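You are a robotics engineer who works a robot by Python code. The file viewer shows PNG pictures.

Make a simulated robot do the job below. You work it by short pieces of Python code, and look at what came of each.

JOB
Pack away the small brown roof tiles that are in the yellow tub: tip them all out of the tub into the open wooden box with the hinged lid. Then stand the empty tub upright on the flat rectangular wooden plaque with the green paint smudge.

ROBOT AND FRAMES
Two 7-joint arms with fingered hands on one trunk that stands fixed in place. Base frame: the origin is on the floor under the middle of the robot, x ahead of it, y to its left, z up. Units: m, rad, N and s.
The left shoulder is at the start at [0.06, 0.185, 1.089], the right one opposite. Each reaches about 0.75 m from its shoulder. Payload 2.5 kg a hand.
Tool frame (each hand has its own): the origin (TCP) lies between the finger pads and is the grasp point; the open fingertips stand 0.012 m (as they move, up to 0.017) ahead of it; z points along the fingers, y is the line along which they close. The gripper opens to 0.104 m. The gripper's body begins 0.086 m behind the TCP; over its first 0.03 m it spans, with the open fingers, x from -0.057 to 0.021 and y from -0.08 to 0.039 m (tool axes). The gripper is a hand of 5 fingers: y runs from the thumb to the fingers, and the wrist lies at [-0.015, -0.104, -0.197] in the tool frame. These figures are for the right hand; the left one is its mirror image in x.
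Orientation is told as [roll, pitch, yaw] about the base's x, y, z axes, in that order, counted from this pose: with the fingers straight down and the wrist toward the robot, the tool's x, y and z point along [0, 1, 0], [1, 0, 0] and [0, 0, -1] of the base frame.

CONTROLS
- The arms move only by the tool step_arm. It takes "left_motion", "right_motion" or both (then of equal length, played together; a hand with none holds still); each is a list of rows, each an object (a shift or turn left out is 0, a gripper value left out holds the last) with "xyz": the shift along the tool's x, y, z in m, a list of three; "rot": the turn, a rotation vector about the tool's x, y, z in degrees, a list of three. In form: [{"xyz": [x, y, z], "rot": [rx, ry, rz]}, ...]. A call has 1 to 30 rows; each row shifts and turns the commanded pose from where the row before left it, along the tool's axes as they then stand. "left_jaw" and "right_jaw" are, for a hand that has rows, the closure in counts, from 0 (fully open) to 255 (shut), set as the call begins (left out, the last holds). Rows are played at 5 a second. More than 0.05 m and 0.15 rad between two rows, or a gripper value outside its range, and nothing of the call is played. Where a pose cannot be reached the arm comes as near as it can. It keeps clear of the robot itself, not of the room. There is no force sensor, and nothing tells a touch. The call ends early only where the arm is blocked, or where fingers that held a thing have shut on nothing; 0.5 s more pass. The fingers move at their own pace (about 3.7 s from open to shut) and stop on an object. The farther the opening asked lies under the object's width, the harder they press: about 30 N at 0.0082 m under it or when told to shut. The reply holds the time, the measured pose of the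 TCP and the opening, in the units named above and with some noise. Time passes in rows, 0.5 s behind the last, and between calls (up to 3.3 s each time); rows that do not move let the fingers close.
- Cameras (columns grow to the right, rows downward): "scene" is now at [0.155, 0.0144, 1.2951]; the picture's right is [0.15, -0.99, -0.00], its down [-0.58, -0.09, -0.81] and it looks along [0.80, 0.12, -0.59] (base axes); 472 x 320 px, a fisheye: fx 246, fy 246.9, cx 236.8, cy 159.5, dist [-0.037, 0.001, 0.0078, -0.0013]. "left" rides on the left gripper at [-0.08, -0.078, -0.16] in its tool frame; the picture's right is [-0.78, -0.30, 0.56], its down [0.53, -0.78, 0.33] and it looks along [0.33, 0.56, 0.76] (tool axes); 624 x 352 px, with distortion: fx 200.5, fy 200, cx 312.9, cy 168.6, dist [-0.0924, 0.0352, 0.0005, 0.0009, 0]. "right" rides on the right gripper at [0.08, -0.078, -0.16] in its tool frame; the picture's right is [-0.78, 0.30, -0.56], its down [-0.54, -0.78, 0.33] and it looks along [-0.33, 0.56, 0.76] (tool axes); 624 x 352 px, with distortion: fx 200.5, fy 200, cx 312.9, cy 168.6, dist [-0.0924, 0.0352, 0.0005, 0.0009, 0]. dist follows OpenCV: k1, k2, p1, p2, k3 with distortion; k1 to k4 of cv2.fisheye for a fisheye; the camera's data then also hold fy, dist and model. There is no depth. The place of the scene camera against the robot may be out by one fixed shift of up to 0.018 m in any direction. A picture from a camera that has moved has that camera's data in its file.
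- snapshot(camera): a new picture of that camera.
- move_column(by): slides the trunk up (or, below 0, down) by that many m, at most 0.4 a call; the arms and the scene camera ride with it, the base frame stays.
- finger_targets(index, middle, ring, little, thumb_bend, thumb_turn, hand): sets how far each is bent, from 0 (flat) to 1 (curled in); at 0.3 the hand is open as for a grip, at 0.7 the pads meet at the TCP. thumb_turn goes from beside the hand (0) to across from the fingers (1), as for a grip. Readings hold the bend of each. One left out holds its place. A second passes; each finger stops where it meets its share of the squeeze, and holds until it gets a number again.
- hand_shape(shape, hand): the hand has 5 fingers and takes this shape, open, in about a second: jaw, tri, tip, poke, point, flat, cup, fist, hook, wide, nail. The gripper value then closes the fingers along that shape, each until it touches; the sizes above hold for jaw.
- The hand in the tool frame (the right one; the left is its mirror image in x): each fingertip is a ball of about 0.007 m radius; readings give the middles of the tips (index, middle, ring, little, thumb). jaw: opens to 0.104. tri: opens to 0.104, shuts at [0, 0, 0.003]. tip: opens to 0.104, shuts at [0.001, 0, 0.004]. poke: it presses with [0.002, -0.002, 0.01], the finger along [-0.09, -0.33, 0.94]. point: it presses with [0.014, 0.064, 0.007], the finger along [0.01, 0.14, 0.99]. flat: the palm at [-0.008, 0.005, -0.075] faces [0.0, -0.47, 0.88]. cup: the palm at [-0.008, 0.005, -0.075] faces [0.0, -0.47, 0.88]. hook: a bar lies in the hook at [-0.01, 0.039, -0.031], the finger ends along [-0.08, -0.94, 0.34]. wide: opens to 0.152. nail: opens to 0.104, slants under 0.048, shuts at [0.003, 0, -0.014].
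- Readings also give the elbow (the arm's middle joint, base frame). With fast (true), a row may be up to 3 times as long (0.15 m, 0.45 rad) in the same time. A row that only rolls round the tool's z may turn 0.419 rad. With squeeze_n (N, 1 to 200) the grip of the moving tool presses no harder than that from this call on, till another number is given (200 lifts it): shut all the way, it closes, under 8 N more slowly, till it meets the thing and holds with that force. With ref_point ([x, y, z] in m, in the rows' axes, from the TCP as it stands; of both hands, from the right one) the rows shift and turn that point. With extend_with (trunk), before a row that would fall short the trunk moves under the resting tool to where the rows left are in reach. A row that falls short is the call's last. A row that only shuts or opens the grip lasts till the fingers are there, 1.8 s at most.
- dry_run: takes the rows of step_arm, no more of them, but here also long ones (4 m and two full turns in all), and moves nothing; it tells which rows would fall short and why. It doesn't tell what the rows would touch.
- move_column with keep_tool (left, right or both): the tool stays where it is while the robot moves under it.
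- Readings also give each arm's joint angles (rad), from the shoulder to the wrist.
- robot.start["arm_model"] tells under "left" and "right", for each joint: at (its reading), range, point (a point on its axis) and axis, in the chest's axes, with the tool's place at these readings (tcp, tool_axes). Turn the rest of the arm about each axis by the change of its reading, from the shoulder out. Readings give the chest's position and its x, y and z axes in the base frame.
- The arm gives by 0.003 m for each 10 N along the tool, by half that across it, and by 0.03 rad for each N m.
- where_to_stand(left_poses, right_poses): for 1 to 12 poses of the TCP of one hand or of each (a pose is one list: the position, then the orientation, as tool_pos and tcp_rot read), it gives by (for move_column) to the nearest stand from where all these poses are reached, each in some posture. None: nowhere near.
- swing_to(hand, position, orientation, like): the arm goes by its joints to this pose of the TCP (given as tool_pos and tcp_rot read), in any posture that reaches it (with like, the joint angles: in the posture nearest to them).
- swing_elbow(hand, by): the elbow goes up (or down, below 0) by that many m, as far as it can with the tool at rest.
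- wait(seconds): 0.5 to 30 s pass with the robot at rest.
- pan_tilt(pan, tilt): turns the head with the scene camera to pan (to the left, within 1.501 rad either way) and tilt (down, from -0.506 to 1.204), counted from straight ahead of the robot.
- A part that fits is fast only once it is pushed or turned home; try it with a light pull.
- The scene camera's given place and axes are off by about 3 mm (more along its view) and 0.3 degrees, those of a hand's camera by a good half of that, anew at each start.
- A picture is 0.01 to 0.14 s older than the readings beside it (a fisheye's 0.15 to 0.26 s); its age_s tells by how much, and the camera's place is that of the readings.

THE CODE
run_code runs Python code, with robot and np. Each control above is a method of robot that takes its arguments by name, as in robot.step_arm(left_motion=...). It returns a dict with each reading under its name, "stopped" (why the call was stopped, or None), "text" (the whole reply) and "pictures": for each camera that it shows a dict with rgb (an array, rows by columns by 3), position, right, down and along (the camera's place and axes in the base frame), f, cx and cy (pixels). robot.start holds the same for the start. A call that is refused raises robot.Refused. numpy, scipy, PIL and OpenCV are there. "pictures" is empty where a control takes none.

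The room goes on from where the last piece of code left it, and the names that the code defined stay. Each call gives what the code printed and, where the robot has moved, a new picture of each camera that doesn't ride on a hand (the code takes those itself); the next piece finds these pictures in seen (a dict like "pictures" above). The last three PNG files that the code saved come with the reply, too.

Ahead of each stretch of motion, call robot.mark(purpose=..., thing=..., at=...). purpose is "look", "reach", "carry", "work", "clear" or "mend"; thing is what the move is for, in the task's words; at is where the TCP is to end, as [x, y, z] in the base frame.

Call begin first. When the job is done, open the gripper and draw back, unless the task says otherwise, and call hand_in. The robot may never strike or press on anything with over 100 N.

Request:
begin()

```text
The code runs in /workdir/runs/start0.
time: 0.0
left_tool_pos: [0.5073, 0.153, 1.1072]
left_tcp_rot: [0.001, 0.001, 0.001]
left_width: 0.1034
left_shape: jaw
left_bend: [0.3, 0.3, 0.3, 0.3, 0.3, 0.97]
left_fingertips: [[-0.0066, 0.0574, 0.003], [0.0107, 0.0597, 0.0043], [0.0278, 0.0603, 0.0003], [0.0434, 0.0573, -0.0187], [0.0002, -0.0592, 0.0014]]
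left_joint angles: [1.717, 0.602, -0.929, 1.562, 1.138, -1.88, 0.759]
left_elbow: [0.2883, 0.3258, 1.136]
right_tool_pos: [0.3528, -0.2075, 1.147]
right_tcp_rot: [0.002, -0.002, -0.003]
right_width: 0.1037
right_shape: jaw
right_bend: [0.3, 0.3, 0.3, 0.3, 0.3, 0.97]
right_fingertips: [[0.0059, 0.0583, 0.0028], [-0.0106, 0.0586, 0.004], [-0.028, 0.0588, -0.0003], [-0.0427, 0.0566, -0.0181], [0.0005, -0.0595, 0.0022]]
right_joint angles: [0.129, 2.309, 0.593, 2.002, 2.131, -1.274, 0.75]
right_elbow: [0.053, -0.3781, 1.2804]
trunk travel left (down, up): [-0.644, 0.206]
chest position: [0.0027, 0.0002, 1.0886]
chest axes: [[1.0, 0.0, -0.0031], [0.0, 1.0, 0.0003], [0.0031, -0.0003, 1.0]]
head pan, tilt: [0.147, 0.628]
at 0 s; pictures: scene
```

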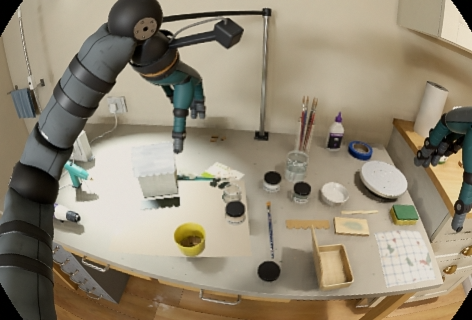

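```python
from PIL import Image
import cv2, os
print(os.getcwd())
print(robot.start.keys())
print(robot.start['arm_model'])
P={}
for c in ['scene','left','right']:
    r=robot.snapshot(camera=c)
    p=r['pictures'][c]; P[c]=p
    print({k:v for k,v in p.items() if k!='rgb'})
    im=Image.fromarray(p['rgb']); im=im.resize((im.width*3,im.height*3),Image.LANCZOS); im.save(c+'.png')
```

```text
/workdir/runs/start0
dict_keys(['stopped', 'text', 'time', 'left_tool_pos', 'left_tcp_rot', 'left_width', 'left_shape', 'left_bend', 'left_fingertips', 'left_joint angles', 'left_elbow', 'right_tool_pos', 'right_tcp_rot', 'right_width', 'right_shape', 'right_bend', 'right_fingertips', 'right_joint angles', 'right_elbow', 'trunk travel left (down, up)', 'chest position', 'chest axes', 'head pan, tilt', 'pictures', 'arm_model'])
{'left': {'at': [1.71828, 0.60144, -0.92852, 1.56137, 1.13761, -1.87902, 0.75974], 'range': [[-1.15192, 2.96706], [-0.40143, 2.56563], [-2.56563, 2.56563], [0.03491, 2.51327], [-2.86234, 2.86234], [-2.00713, 2.00713], [-3.00197, 3.00197]], 'point': [[0.0566, 0.1251, 0.0001], [0.0566, 0.1853, 0.0001], [0.1226, 0.2312, 0.0101], [0.2839, 0.3249, 0.0466], [0.3299, 0.283, 0.103], [0.3934, 0.1694, 0.2177], [0.4268, 0.1694, 0.174]], 'axis': [[0.0, -1.0, 0.0003], [-0.15, 0.0003, 0.9887], [-0.8152, -0.5659, -0.1235], [0.4552, -0.4941, -0.7407], [-0.3657, 0.6547, -0.6616], [-0.5458, -0.7266, -0.4173], [-0.6075, 0.0, 0.7944]], 'slides': [False, False, False, False, False, False, False], 'tcp': [0.4992, 0.1543, 0.0212], 'tool_axes': [[-0.0018, 1.0, -0.0014], [1.0, 0.0018, 0.0071], [0.0071, -0.0014, -1.0]]}, 'right': {'at': [0.12881, 2.30977, 0.59324, 2.00224, 2.13105, -1.27357, 0.75102], 'range': [[-1.15192, 2.96706], [-0.40143, 2.56563], [-2.56563, 2.56563], [0.03491, 2.51327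], [-2.86234, 2.86234], [-2.00713, 2.00713], [-3.00197, 3.00197]], 'point': [[0.0566, -0.1245, 0.0002], [0.0566, -0.1847, 0.0002], [0.0494, -0.2445, 0.0543], [0.048, -0.3766, 0.1909], [0.1127, -0.3338, 0.223], [0.2401, -0.2209, 0.2563], [0.2734, -0.2209, 0.2126]], 'axis': [[0.0, -1.0, 0.0003], [-0.9913, 0.0, -0.1316], [-0.0887, -0.739, 0.6679], [-0.6349, 0.5586, 0.5338], [0.7342, 0.6512, 0.1919], [0.541, -0.732, 0.414], [0.6072, -0.0006, -0.7946]], 'slides': [False, False, False, False, False, False, False], 'tcp': [0.3458, -0.2059, 0.0598], 'tool_axes': [[0.0015, 1.0, 0.0004], [1.0, -0.0015, 0.0067], [0.0067, 0.0004, -1.0]]}}
{'position': array([0.155 , 0.0144, 1.2951]), 'right': array([ 1.452e-01, -9.894e-01, -8.000e-04]), 'down': array([-0.5834, -0.085 , -0.8077]), 'along': array([ 0.7991,  0.1178, -0.5896]), 'f': 246.0, 'cx': 236.8, 'cy': 159.5, 'fy': 246.9, 'dist': array([-0.037 ,  0.001 ,  0.0078, -0.0013]), 'model': 'fisheye', 'age_s': 0.176}
{'position': array([0.4294, 0.0744, 1.267 ]), 'right': array([-0.2935, -0.7777, -0.5559]), 'down': array([-0.778 ,  0.5323, -0.3338]), 'along': array([ 0.5555,  0.3346, -0.7612]), 'f': 200.5, 'cx': 312.9, 'cy': 168.6, 'fy': 200.0, 'dist': array([-0.0924,  0.0352,  0.0005,  0.0009,  0.    ]), 'model': 'radial', 'age_s': 0.024}
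{'position': array([ 0.275 , -0.1261,  1.307 ]), 'right': array([ 0.2946, -0.7769,  0.5565]), 'down': array([-0.7776, -0.5334, -0.333 ]), 'along': array([ 0.5555, -0.3347, -0.7612]), 'f': 200.5, 'cx': 312.9, 'cy': 168.6, 'fy': 200.0, 'dist': array([-0.0924,  0.0352,  0.0005,  0.0009,  0.    ]), 'model': 'radial', 'age_s': 0.041}
at 0 s; pictures: scene.png, left.png, right.png
```

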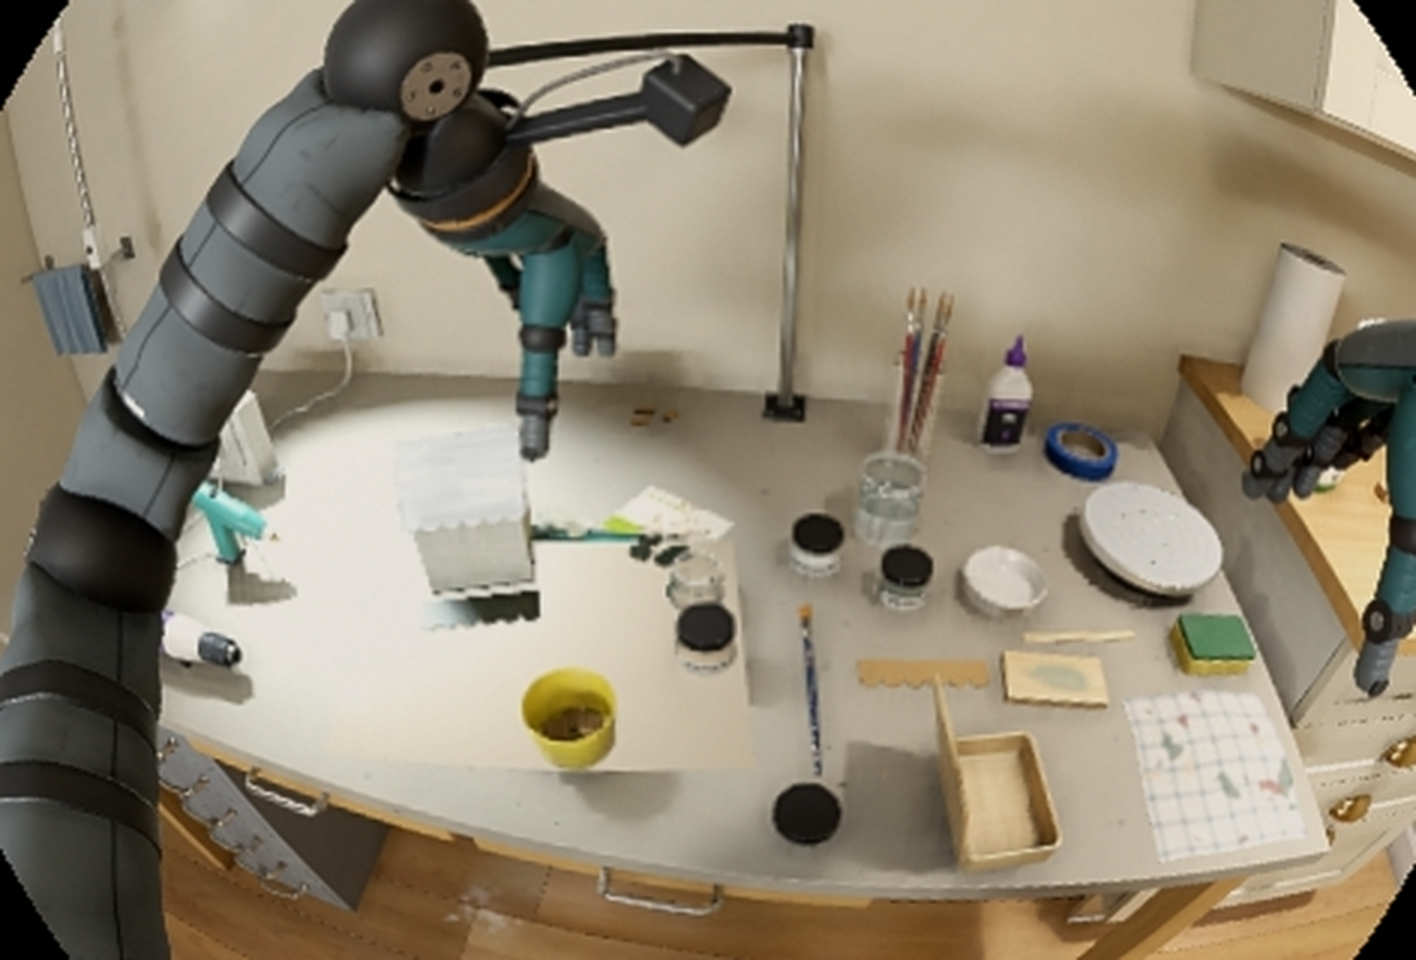

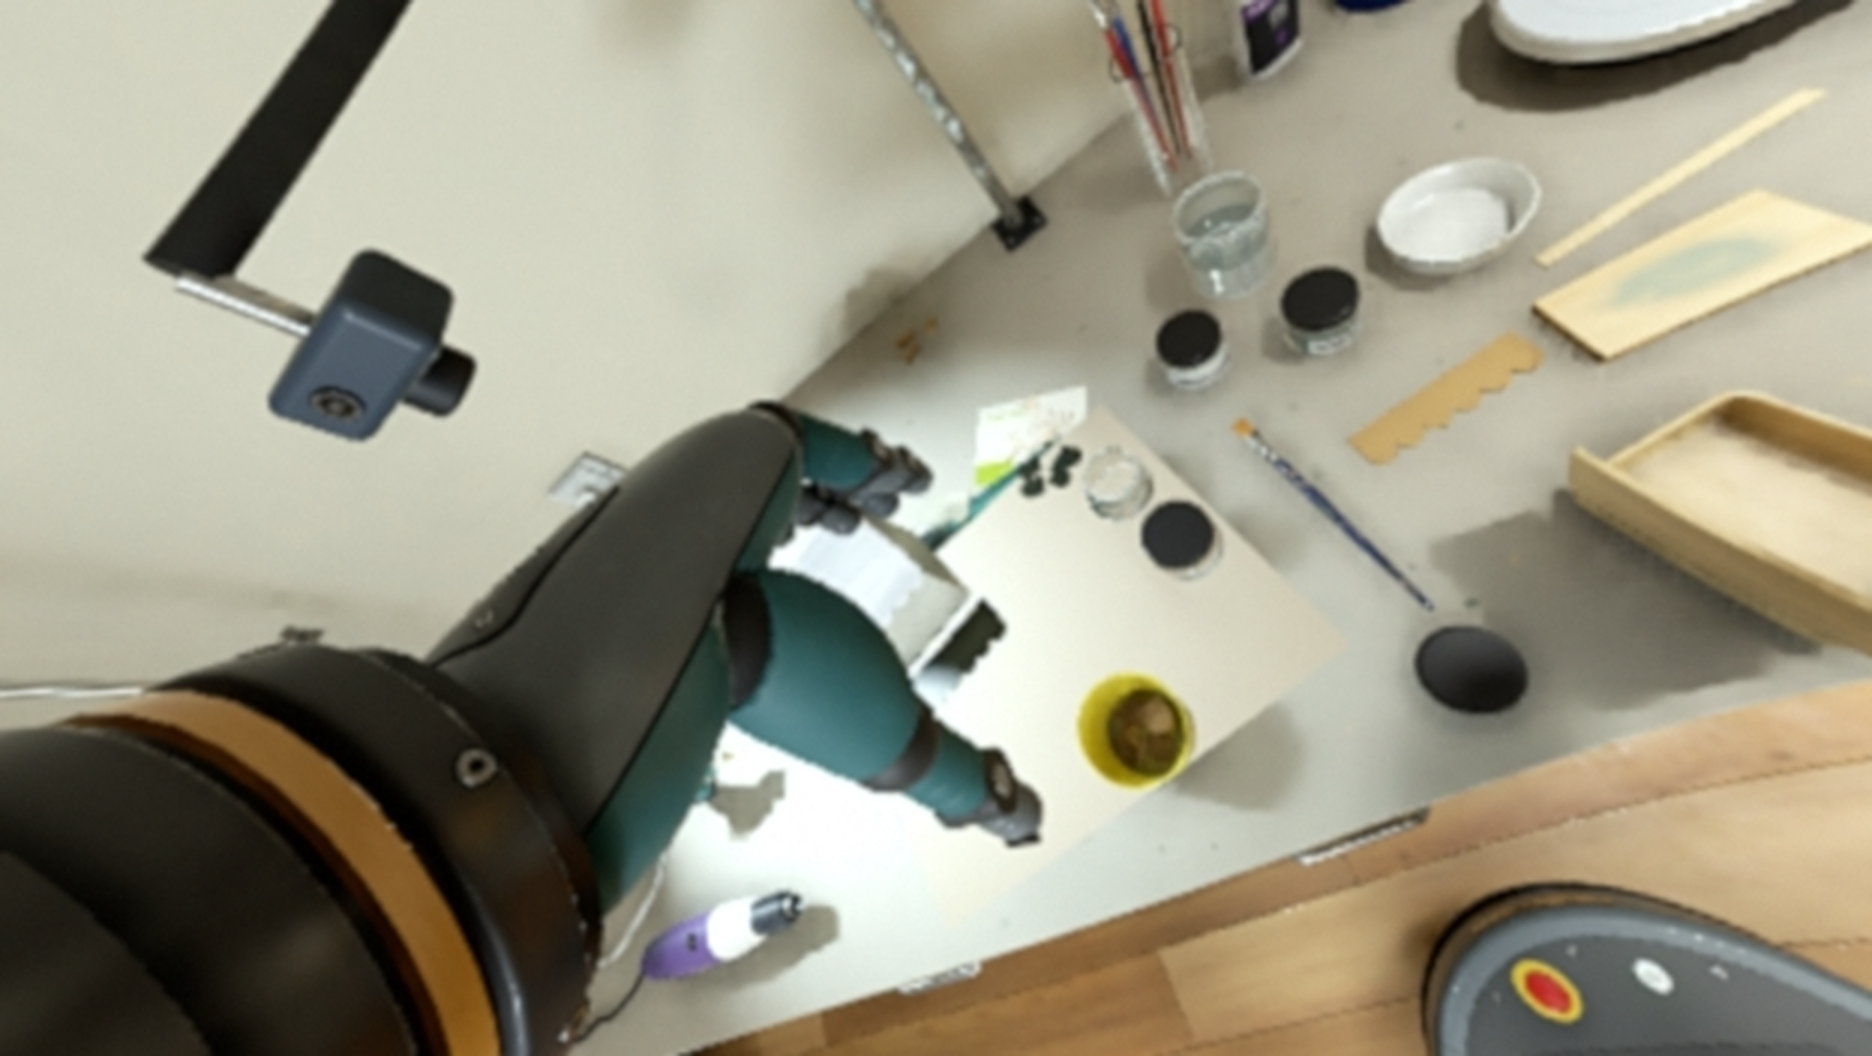

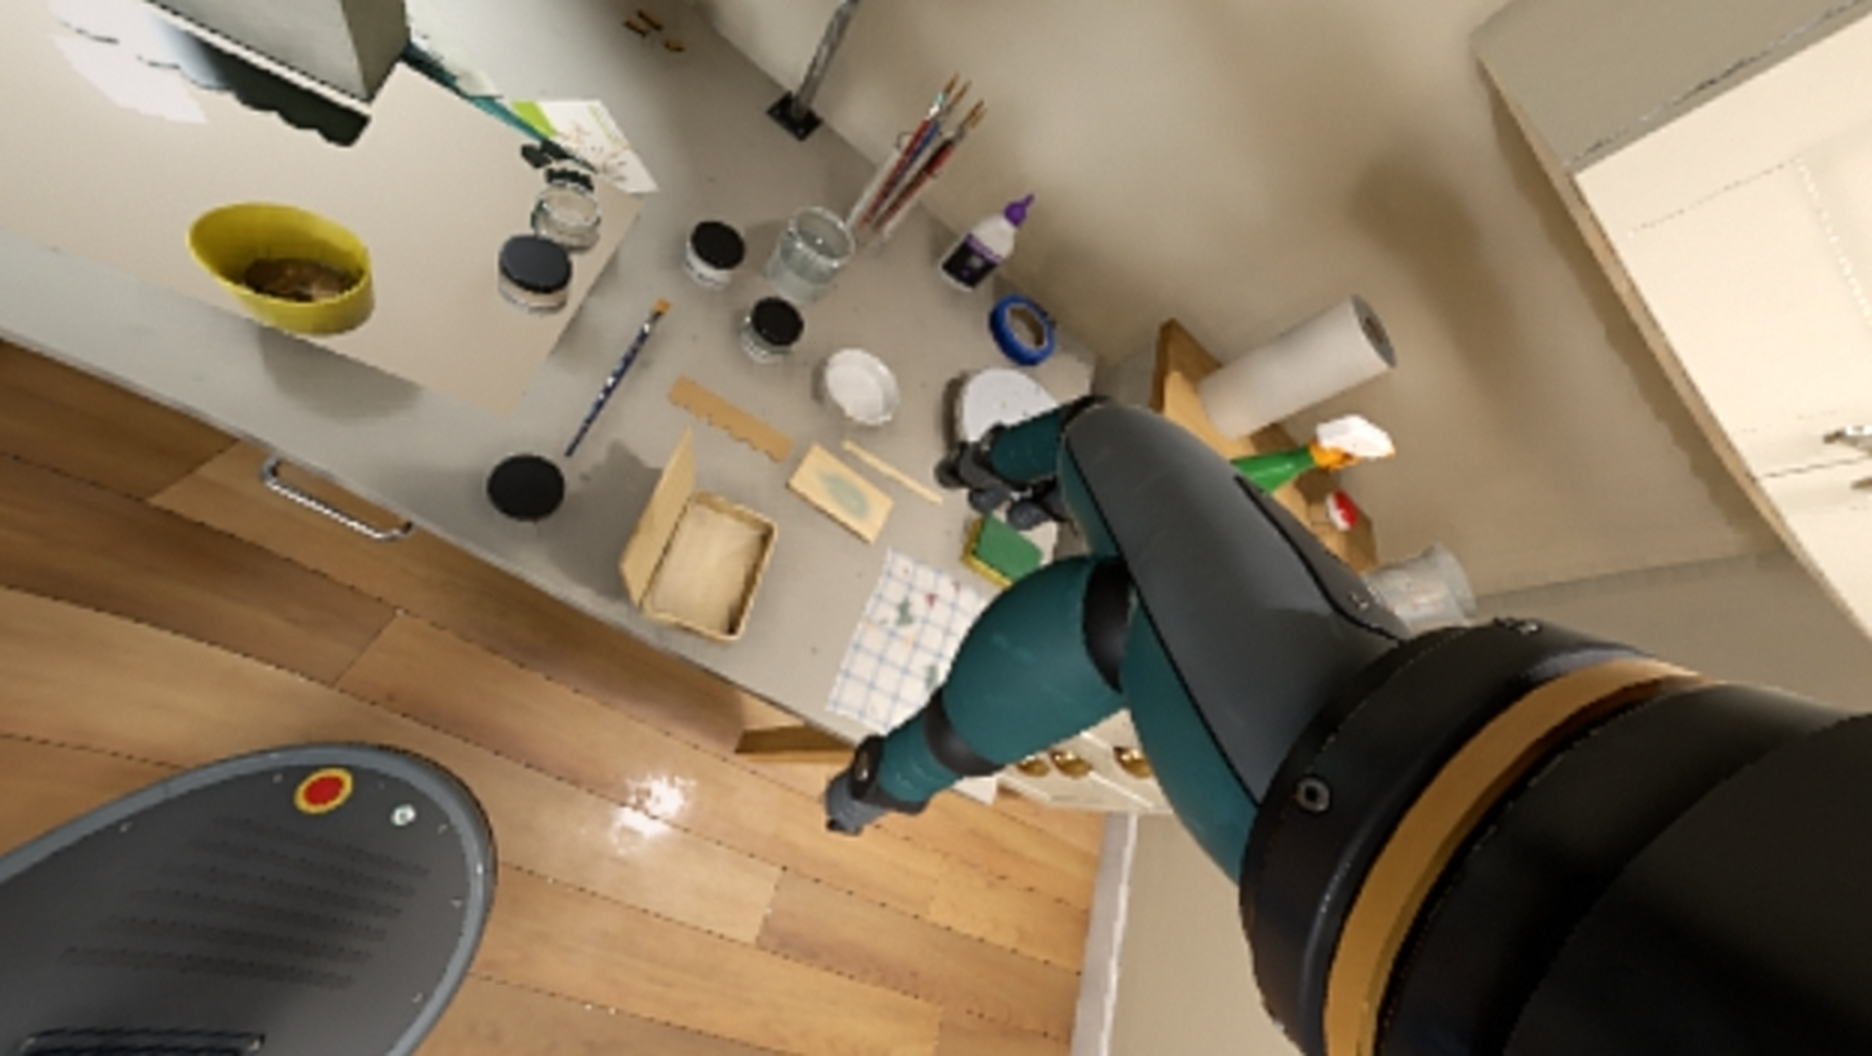

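```python
from PIL import ImageDraw
from scipy.spatial.transform import Rotation as Rot
def snap(c,n=4):
    ims=[]
    for i in range(n):
        p=robot.snapshot(camera=c)['pictures'][c]; ims.append(p['rgb'].astype(float))
    p=dict(p); p['rgb']=np.clip(np.mean(ims,0),0,255).astype(np.uint8); return p
def Kof(p): return np.array([[p['f'],0,p['cx']],[0,p.get('fy',p['f']),p['cy']],[0,0,1.]])
def Rc(p): return np.array([p['right'],p['down'],p['along']]).T
def ray(p,u,v):
    pt=np.array([[[u,v]]],float)
    if p['model']=='fisheye': n=cv2.fisheye.undistortPoints(pt,Kof(p),np.array(p['dist'],float))[0,0]
    else: n=cv2.undistortPointsIter(pt,Kof(p),np.array(p['dist'],float),None,None,(3,100,1e-9))[0,0]
    d=Rc(p)@np.array([n[0],n[1],1]); return np.array(p['position']),d/np.linalg.norm(d)
def proj(p,X):
    X=np.atleast_2d(np.array(X,float)); c=(X-p['position'])@Rc(p)
    if p['model']=='fisheye': o,_=cv2.fisheye.projectPoints(c.reshape(-1,1,3),np.zeros(3),np.zeros(3),Kof(p),np.array(p['dist'],float))
    else: o,_=cv2.projectPoints(c.reshape(-1,1,3),np.zeros(3),np.zeros(3),Kof(p),np.array(p['dist'],float))
    return o.reshape(-1,2)
def tri(*obs):
    A=np.zeros((3,3));b=np.zeros(3);rs=[]
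    for p,u,v in obs:
        o,d=ray(p,u,v);M=np.eye(3)-np.outer(d,d);A+=M;b+=M@o;rs.append((o,M))
    X=np.linalg.solve(A,b); return X.round(4),[round(float(np.linalg.norm(M@(X-o))),4) for o,M in rs]
def onz(p,u,v,z):
    o,d=ray(p,u,v); return o+d*(z-o[2])/d[2]
def crop(p,box,s,name,pts=None,lines=None,grid=10):
    x0,y0,x1,y1=box
    im=Image.fromarray(p['rgb']).crop(box).resize(((x1-x0)*s,(y1-y0)*s),Image.BICUBIC)
    d=ImageDraw.Draw(im)
    T=lambda u,v:((u-x0+.5)*s,(v-y0+.5)*s)
    for x in range((x0//grid+1)*grid,x1,grid):
        X,_=T(x,0); d.line([(X,0),(X,8)],fill='red'); d.text((X+2,8),str(x),fill='red')
    for y in range((y0//grid+1)*grid,y1,grid):
        _,Y=T(0,y); d.line([(0,Y),(8,Y)],fill='red'); d.text((10,Y-5),str(y),fill='red')
    if pts is not None:
        for u,v in proj(p,pts):
            X,Y=T(u,v); d.ellipse([X-2,Y-2,X+2,Y+2],fill='magenta')
    for L in (lines or []):
        d.line([T(u,v) for u,v in proj(p,L)],fill='magenta',width=1)
    im.save(name)
P={c:snap(c) for c in ['scene','left','right']}
S0,L0,R0=P['scene'],P['left'],P['right']
crop(S0,(160,170,400,300),7,'a.png')
crop(L0,(340,40,624,280),6,'b.png')
crop(R0,(50,50,320,230),6,'c.png')
```

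```text
at 0 s; pictures: a.png, b.png, c.png
```

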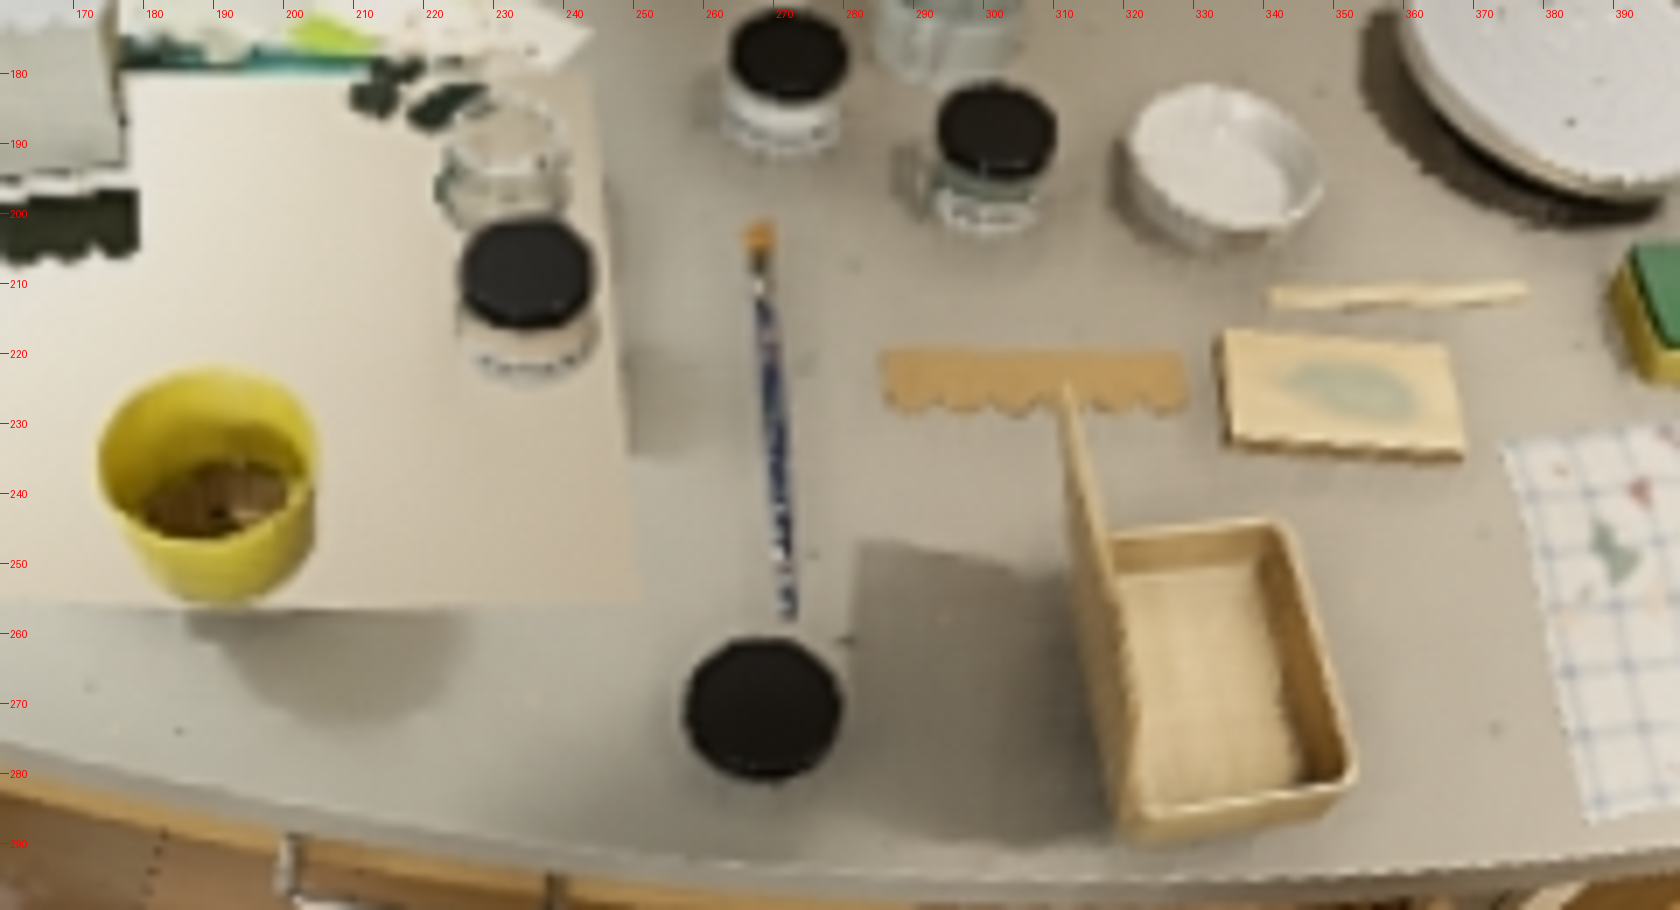

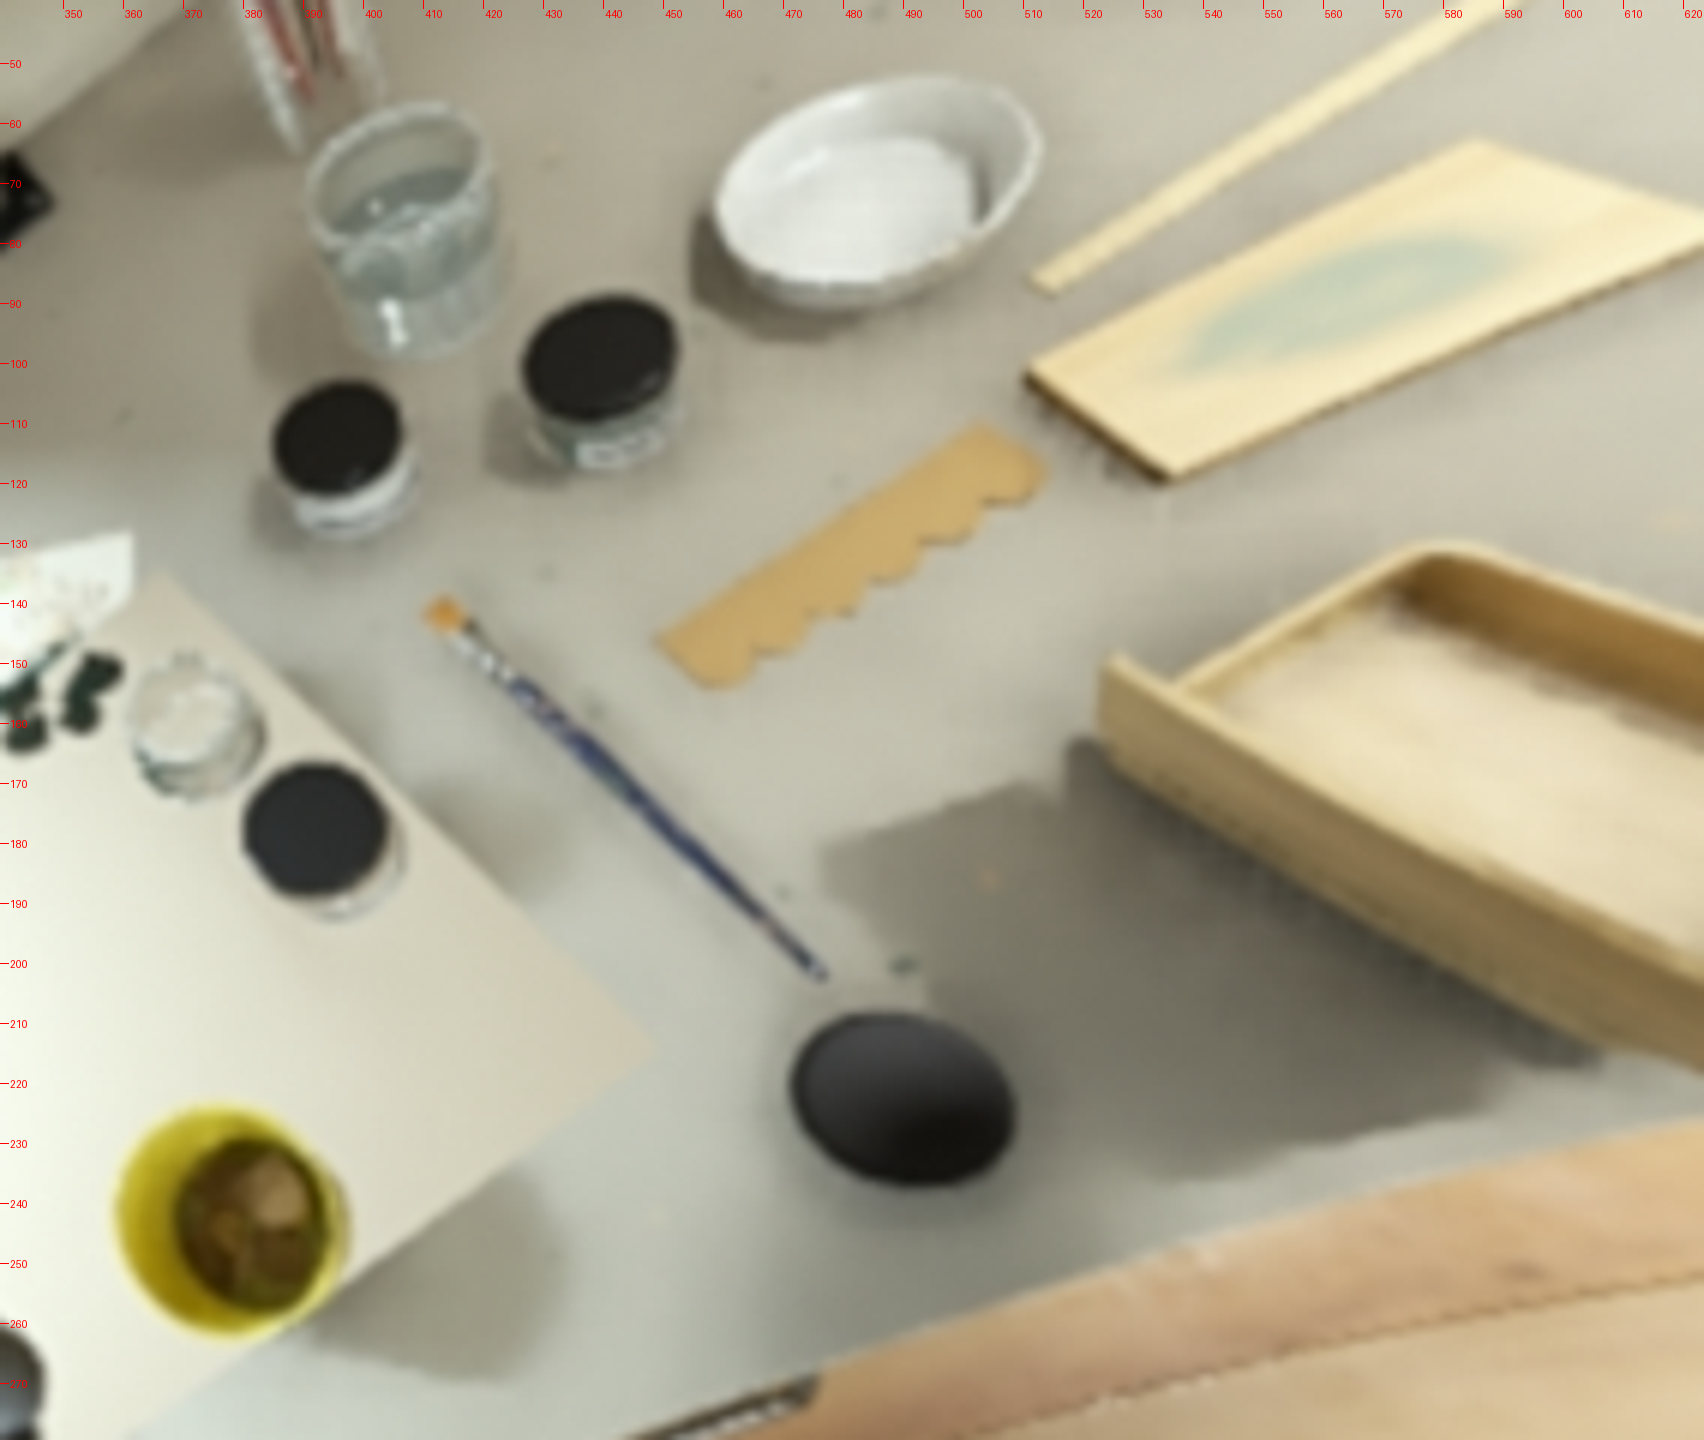

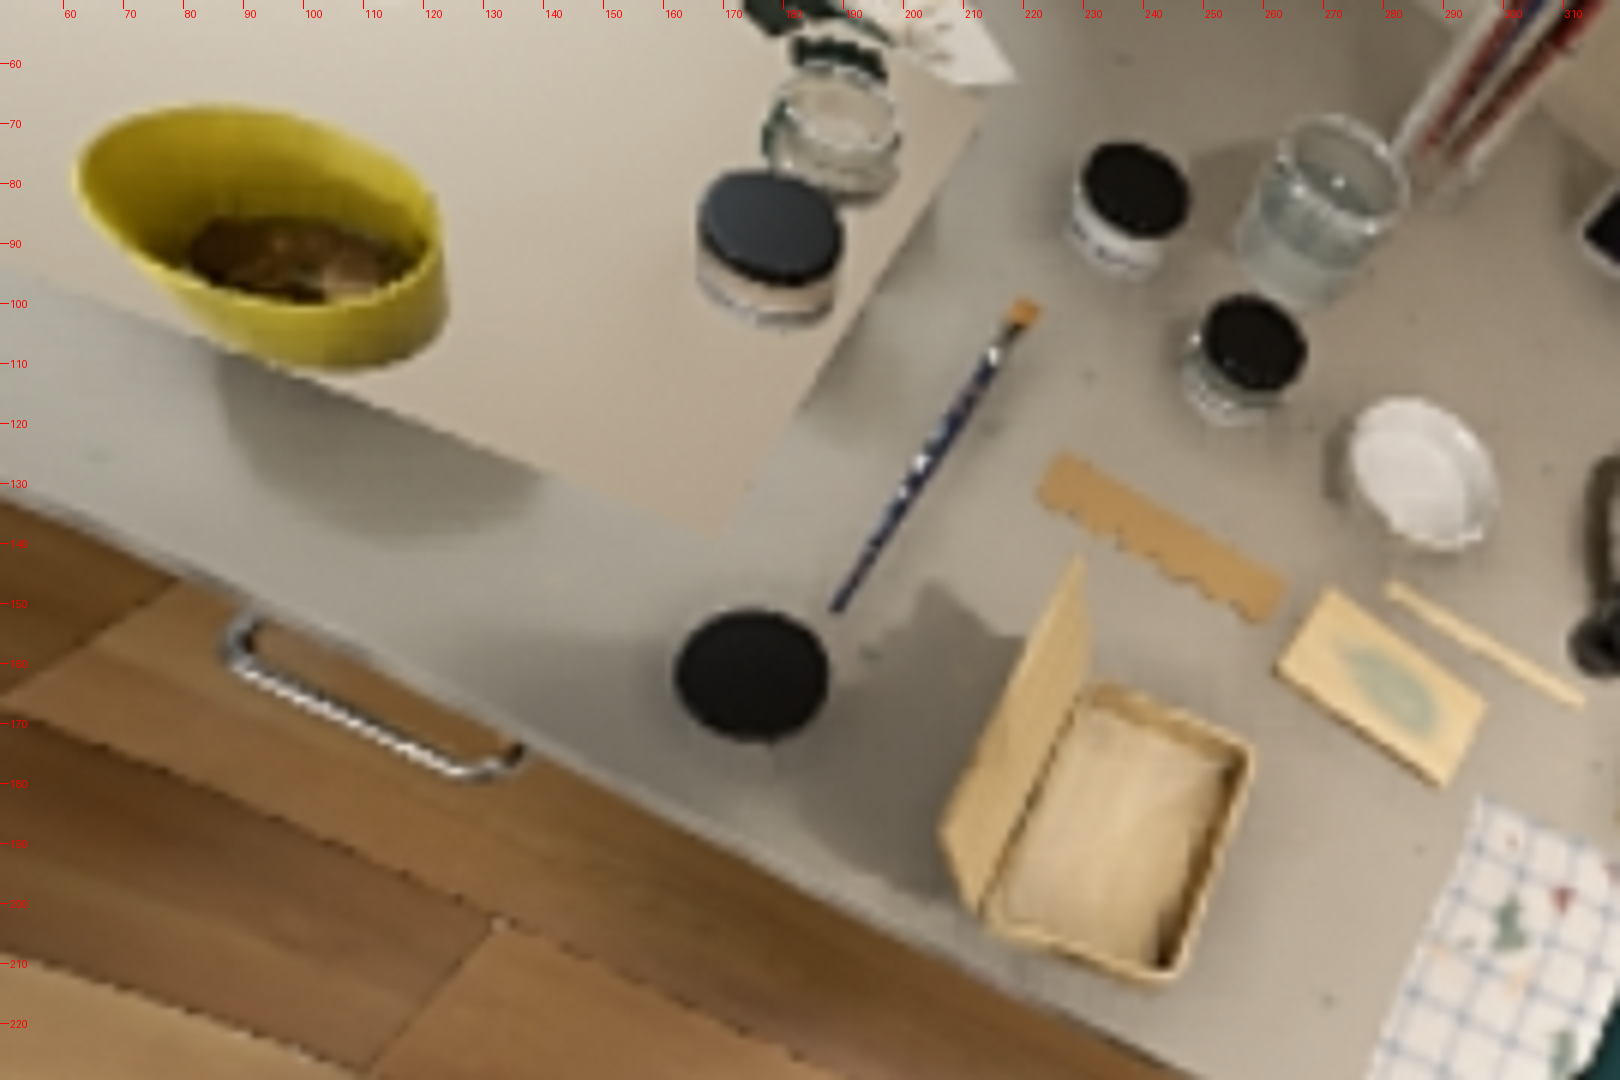

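```python
def mk(p,x0,y0,s): return lambda X,Y:(p,X/s+x0-.5,Y/s+y0-.5)
a=mk(S0,160,170,7);b=mk(L0,340,40,6);c=mk(R0,50,50,6)
F={'brushtip':(a(759,237),b(444,613),c(1023,312)),
'brushend':(a(789,617),b(823,975),c(836,610)),
'speck':(a(846,640),b(903,966),c(870,655)),
'blacklid':(a(763,707),b(903,1098),c(752,674)),
'jar1':(a(527,272),b(315,829),c(771,224)),
'jar2':(a(789,54),b(337,436),c(1135,188)),
'jar3':(a(997,128),b(600,356),c(1254,341)),
'stripFL':(a(880,350),b(654,640),c(1062,452)),
'stripFR':(a(1183,349),b(984,421),c(1290,582)),
'plFL':(a(1225,329),b(1030,368),c(1331,588)),
'plNL':(a(1229,434),b(1175,472),c(1276,662)),
'plFR':(a(1447,344),b(1477,138),c(1488,705)),
'plNR':(a(1466,451),c(1444,782)),
'boxFR':(a(1282,520),b(1435,541),c(1255,745)),
'boxNR':(a(1356,783),c(1172,985)),
'boxNL':(a(1140,820),c(985,922)),
'boxFL':(a(1105,537),c(1095,680)),
'lidF':(a(1066,382),b(1116,655),c(1079,553)),
'lidN':(a(1130,690),c(940,830)),
'paperNR':(a(645,602),b(660,1048),c(720,537)),
'paperFR':(a(590,70),b(160,568),c(988,92)),
}
for k,v in F.items():
    print(k,tri(*v), tri(*v[1:]) if len(v)==3 else '')
```

```text
brushtip (array([0.6908, 0.0025, 0.7492]), [0.0085, 0.0034, 0.0064]) (array([0.6871, 0.0056, 0.7601]), [0.0019, 0.0019])
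brushend (array([ 0.4956, -0.0222,  0.7482]), [0.0068, 0.0012, 0.0057]) (array([ 0.4952, -0.0195,  0.7586]), [0.0001, 0.0001])
speck (array([ 0.4876, -0.0441,  0.7458]), [0.0061, 0.0015, 0.0048]) (array([ 0.4876, -0.0411,  0.7534]), [0.0001, 0.0001])
blacklid (array([ 0.4504, -0.0151,  0.7571]), [0.0062, 0.0015, 0.005]) (array([ 0.4509, -0.0126,  0.7654]), [0.0007, 0.0007])
jar1 (array([0.6201, 0.0953, 0.789 ]), [0.0086, 0.0028, 0.006]) (array([0.6179, 0.0972, 0.7983]), [0.0004, 0.0004])
jar2 (array([ 0.7751, -0.0043,  0.7863]), [0.0091, 0.0042, 0.0065]) (array([ 0.7693, -0.0011,  0.7979]), [0.0021, 0.0021])
jar3 (array([ 0.7328, -0.101 ,  0.7886]), [0.0082, 0.0033, 0.0064]) (array([ 0.7272, -0.0963,  0.801 ]), [0.0014, 0.0014])
stripFL (array([ 0.6346, -0.0543,  0.7435]), [0.0068, 0.002, 0.0054]) (array([ 0.6318, -0.0511,  0.7539]), [0.0008, 0.0008])
stripFR (array([ 0.6415, -0.1874,  0.7492]), [0.0074, 0.002, 0.0062]) (array([ 0.6382, -0.1813,  0.7608]), [0.0007, 0.0007])
plFL (array([ 0.6484, -0.2067,  0.7556]), [0.0069, 0.0015, 0.0059]) (array([ 0.645 , -0.2006,  0.767 ]), [0.0001, 0.0001])
plNL (array([ 0.5878, -0.2005,  0.7597]), [0.0068, 0.0023, 0.0061]) (array([ 0.5849, -0.1945,  0.7734]), [0.0006, 0.0006])
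plFR (array([ 0.642 , -0.316 ,  0.7572]), [0.0057, 0.0022, 0.005]) (array([ 0.6387, -0.3088,  0.768 ]), [0.001, 0.001])
plNR (array([ 0.5781, -0.308 ,  0.7622]), [0.0065, 0.0065]) 
boxFR (array([ 0.5313, -0.2091,  0.7783]), [0.0072, 0.0013, 0.0066]) (array([ 0.5298, -0.2025,  0.7912]), [0.0001, 0.0001])
boxNR (array([ 0.4134, -0.2255,  0.7786]), [0.0041, 0.0041]) 
boxNL (array([ 0.4004, -0.1451,  0.7787]), [0.0038, 0.0038]) 
boxFL (array([ 0.5048, -0.1302,  0.802 ]), [0.0068, 0.0068]) 
lidF (array([ 0.5177, -0.1   ,  0.8706]), [0.0068, 0.0021, 0.0059]) (array([ 0.5168, -0.0959,  0.8802]), [0.001, 0.001])
lidN (array([ 0.3965, -0.1137,  0.8762]), [0.0038, 0.0038]) 
paperNR (array([0.4981, 0.0332, 0.7453]), [0.0084, 0.003, 0.0059]) (array([0.4981, 0.0363, 0.7536]), [0.0009, 0.0009])
paperFR (array([0.7967, 0.0926, 0.7505]), [0.0123, 0.0037, 0.0088]) (array([0.788 , 0.0941, 0.7679]), [0.0001, 0.0001])
at 0 s; pictures: none, as the robot has not moved
```

```python
from scipy.optimize import least_squares
def adj(p,x):
    q=dict(p); R=Rot.from_rotvec(x[3:6]).as_matrix()
    q['position']=np.array(p['position'])+x[:3]
    for k in ['right','down','along']: q[k]=R@np.array(p[k])
    return q
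cams=[S0,L0,R0]; ci=lambda p:[i for i,q in enumerate(cams) if q is p][0]
keys=[k for k in F]
flat=['brushtip','speck','stripFL','stripFR','paperNR','paperFR','brushend']
def res(x):
    C=[adj(cams[i],x[6*i:6*i+6]) for i in range(3)]
    r=list(x[0:3]/0.01)+list(x[3:6]/0.005)
    for i in (1,2): r+=list(x[6*i:6*i+3]/0.002)+list(x[6*i+3:6*i+6]/0.004)
    X=x[19:].reshape(-1,3)
    for k,Xk in zip(keys,X):
        for p,u,v in F[k]: r+=list((proj(C[ci(p)],Xk)[0]-[u,v])/0.7)
        if k in flat: r.append((Xk[2]-x[18]-(0.003 if 'brush' in k else 0.001))/0.001)
    return np.array(r)
x0=np.r_[np.zeros(18),0.755,np.concatenate([tri(*F[k])[0] for k in keys])]
sol=least_squares(res,x0,loss='soft_l1'); x=sol.x
print(x[:18].reshape(3,6).round(4),'table',x[18], sol.cost)
cov=np.linalg.inv(sol.jac.T@sol.jac); print('sd table',np.sqrt(cov[18,18]))
G=dict(zip(keys,x[19:].reshape(-1,3)))
for k in G: print(k,G[k].round(4))
CX=x[:18].reshape(3,6).copy(); ZT=x[18]
S1,L1,R1=[adj(cams[i],CX[i]) for i in range(3)]
crop(S1,(165,215,215,265),18,'a.png',grid=5)
crop(L1,(350,215,405,270),18,'b.png',grid=5)
crop(R1,(55,60,130,120),16,'c.png',grid=5)
```

```text
[[ 0.0018  0.0053  0.0114  0.0031 -0.0013  0.0033]
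 [-0.0001 -0.0002 -0.0008 -0.0005  0.0006  0.0007]
 [ 0.     -0.      0.0005 -0.0004  0.0003 -0.0028]] table 0.7546789848469773 8.643055828035827
sd table 0.00893800414864027
brushtip [0.6887 0.0047 0.7577]
brushend [ 0.4951 -0.0198  0.7577]
speck [ 0.4872 -0.0413  0.7556]
blacklid [ 0.4508 -0.0128  0.7654]
jar1 [0.6178 0.0965 0.7984]
jar2 [ 0.7708 -0.002   0.7961]
jar3 [ 0.7285 -0.0975  0.7989]
stripFL [ 0.631  -0.0512  0.7556]
stripFR [ 0.6407 -0.1841  0.7558]
plFL [ 0.6456 -0.2017  0.7655]
plNL [ 0.5856 -0.1959  0.7704]
plFR [ 0.6394 -0.3098  0.7672]
plNR [ 0.5783 -0.3037  0.7704]
boxFR [ 0.5304 -0.2047  0.7872]
boxNR [ 0.4149 -0.2222  0.7855]
boxNL [ 0.4036 -0.1427  0.7811]
boxFL [ 0.5095 -0.1279  0.8028]
lidF [ 0.5172 -0.0968  0.8789]
lidN [ 0.3997 -0.1114  0.8793]
paperNR [0.4974 0.0352 0.7556]
paperFR [0.7959 0.0946 0.7557]
at 0 s; pictures: a.png, b.png, c.png
```

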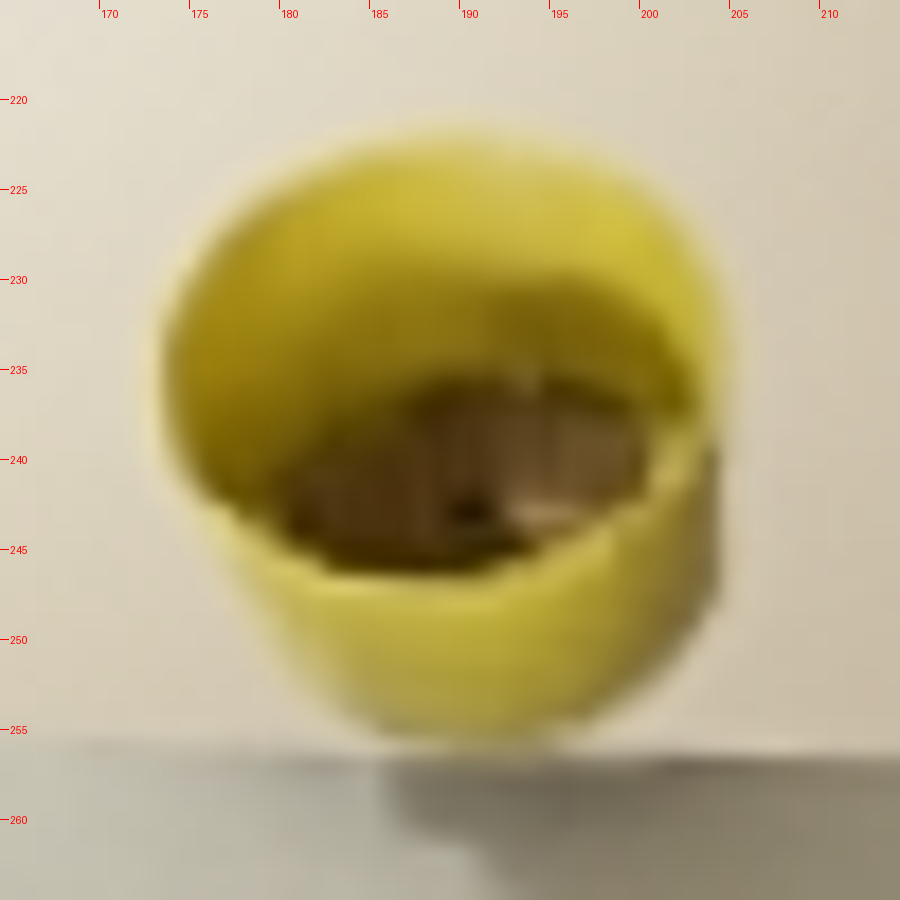

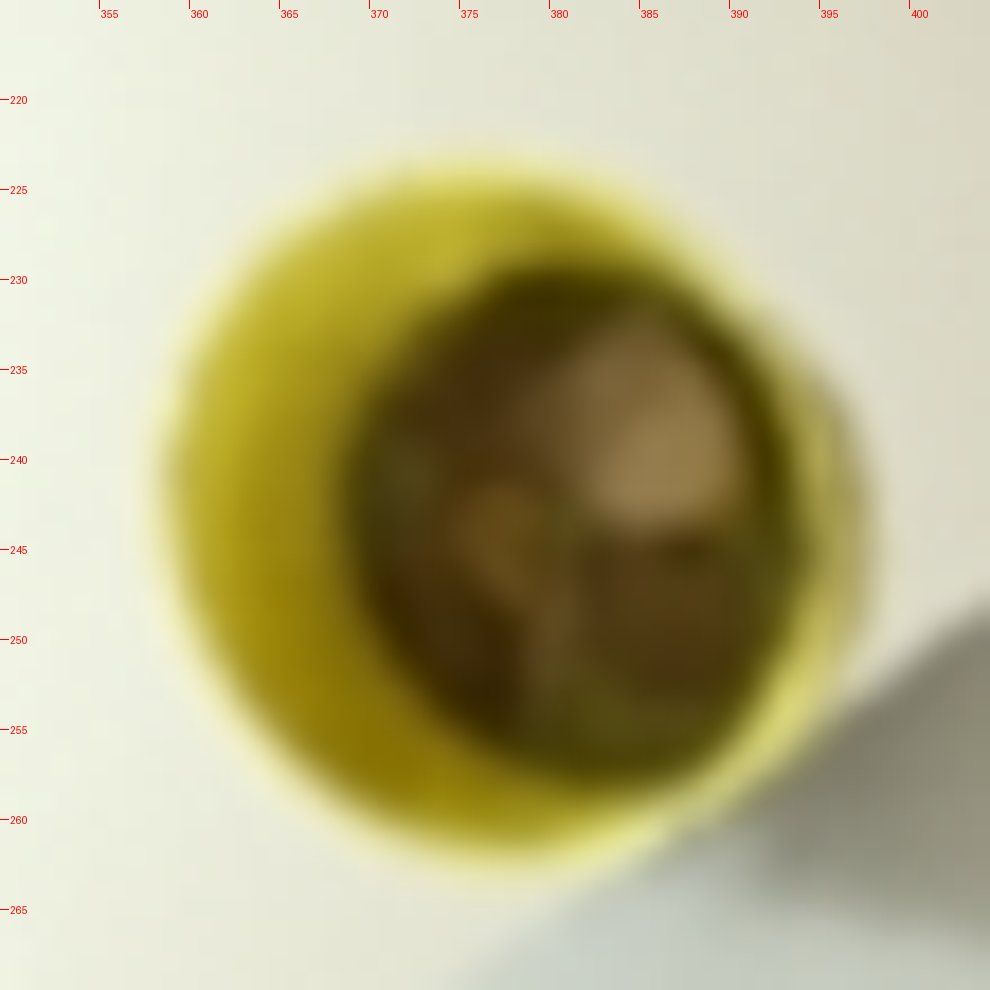

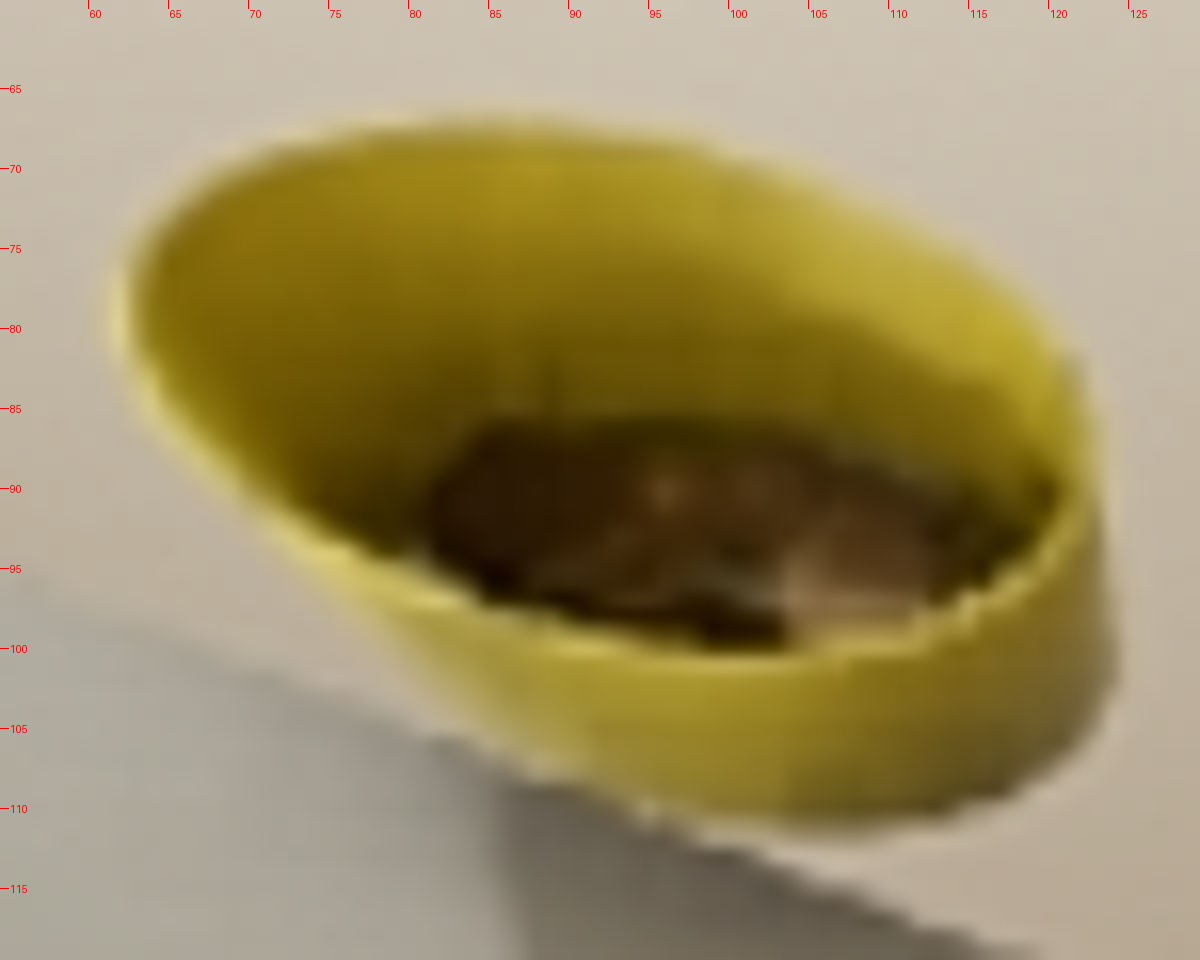

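```python
a=mk(S1,165,215,18);b=mk(L1,350,215,18);c=mk(R1,55,60,16)
rim=[a(*q) for q in [(150,380),(200,255),(320,160),(460,130),(620,170),(725,330),(700,455),(600,550),(400,595),(240,540)]]+\
    [b(*q) for q in [(155,480),(220,290),(340,185),(480,160),(660,220),(790,370),(838,560),(790,740),(660,845),(500,868),(300,785),(190,640)]]+\
    [c(*q) for q in [(108,300),(180,185),(330,125),(500,112),(750,155),(950,255),(1080,380),(1090,500),(980,620),(750,675),(500,635),(300,555),(160,420)]]
bot=[a(*q) for q in [(360,725),(490,755),(620,715),(715,610)]]+[b(*q) for q in [(878,520),(865,640),(845,400)]]+[c(*q) for q in [(680,820),(840,835),(1000,795),(1100,715),(560,775)]]
th=np.linspace(0,2*np.pi,721)
def circ(cx,cy,z,r): return np.c_[cx+r*np.cos(th),cy+r*np.sin(th),np.full_like(th,z)]
def res(x):
    r=[]
    for pts,z,rad in ((rim,x[2],x[3]),(bot,x[4],x[5])):
        for p,u,v in pts:
            q=onz(p,u,v,z); r.append((np.hypot(q[0]-x[0],q[1]-x[1])-rad)*1000)
    r.append((x[4]-ZT-0.001)*1000)
    return r
s=least_squares(res,[0.52,0.17,0.82,0.037,0.756,0.03]); print(s.x.round(4),np.round(s.fun,1))
TUB=s.x
A=mk(S1,0,0,3);B=mk(L1,0,0,3);C=mk(R1,0,0,3)
print('pole base',tri(A(785,407),B(1018,222),C(795,115)))
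o,d=ray(*A(800,37)); print('pole top',o+d*(1.1-o[0])/d[0])
print('house base',onz(*A(432,598),ZT),onz(*A(535,590),ZT))
print('table edge',onz(*A(330,800),ZT),onz(*A(700,873),ZT),onz(*A(1200,868),ZT),onz(*A(1325,845),ZT))
print('sponge',onz(*A(1175,618),ZT+.035),onz(*A(1190,658),ZT+.035))
print('dish',onz(*A(1003,577),ZT+.025),'turntable',onz(*A(1150,535),ZT+.05),onz(*A(1170,587),ZT+.05))
print('counter',tri(A(1182,358),C(1170,320)))
print('cabinet',tri(A(1195,77),C(1473,45)),tri(A(1320,112),C(1570,168)))
print(ray(*B(365,345)),ray(*B(190,270)),ray(*B(370,0)))
```

```text
[0.5021 0.1961 0.8053 0.0417 0.7558 0.0358] [ 0.3  0.1  1.1  1.4  0.8 -0.9 -0.5 -0.8 -1.4 -1.2  1.3  0.1 -0.2 -1.3
 -1.9 -1.7 -0.1  1.6  1.4  0.9  0.9  1.  -1.4 -1.5 -0.8 -0.2 -0.2 -1.1
  0.6  0.6  1.1  2.   0.9  0.7 -1.5 -0.4  0.1 -0.1  0.1 -0.1  0.5 -0.1
 -0.1  0.2 -0.1  1.  -1.   0.1]
pole base (array([1.107 , 0.0549, 0.7538]), [0.001, 0.0022, 0.0015])
pole top [1.1        0.05317376 1.28754857]
house base [0.64460154 0.40712152 0.75467898] [0.67961716 0.29417679 0.75467898]
table edge [0.3761402  0.40159147 0.75467898] [0.38961372 0.0661873  0.75467898] [ 0.39626185 -0.37675049  0.75467898] [ 0.39872883 -0.54359682  0.75467898]
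sponge [ 0.68012334 -0.4088453   0.78967898] [ 0.62150301 -0.40911286  0.78967898]
dish [ 0.74170915 -0.21010106  0.77967898] turntable [ 0.80388692 -0.40979002  0.80467898] [ 0.71341665 -0.40654254  0.80467898]
counter (array([ 1.136 , -0.5679,  0.896 ]), [0.0002, 0.0002])
cabinet (array([ 1.1919, -0.5207,  1.3266]), [0.0018, 0.0018]) (array([ 0.7926, -0.4639,  1.3274]), [0.0014, 0.0014])
(array([0.42929935, 0.07422135, 1.26615748]), array([ 0.74025616,  0.66889686, -0.06780718])) (array([0.42929935, 0.07422135, 1.26615748]), array([0.74259463, 0.66670538, 0.06369571])) (array([0.42929935, 0.07422135, 1.26615748]), array([0.92245071, 0.38194798, 0.05657223]))
at 0 s; pictures: none, as the robot has not moved
```

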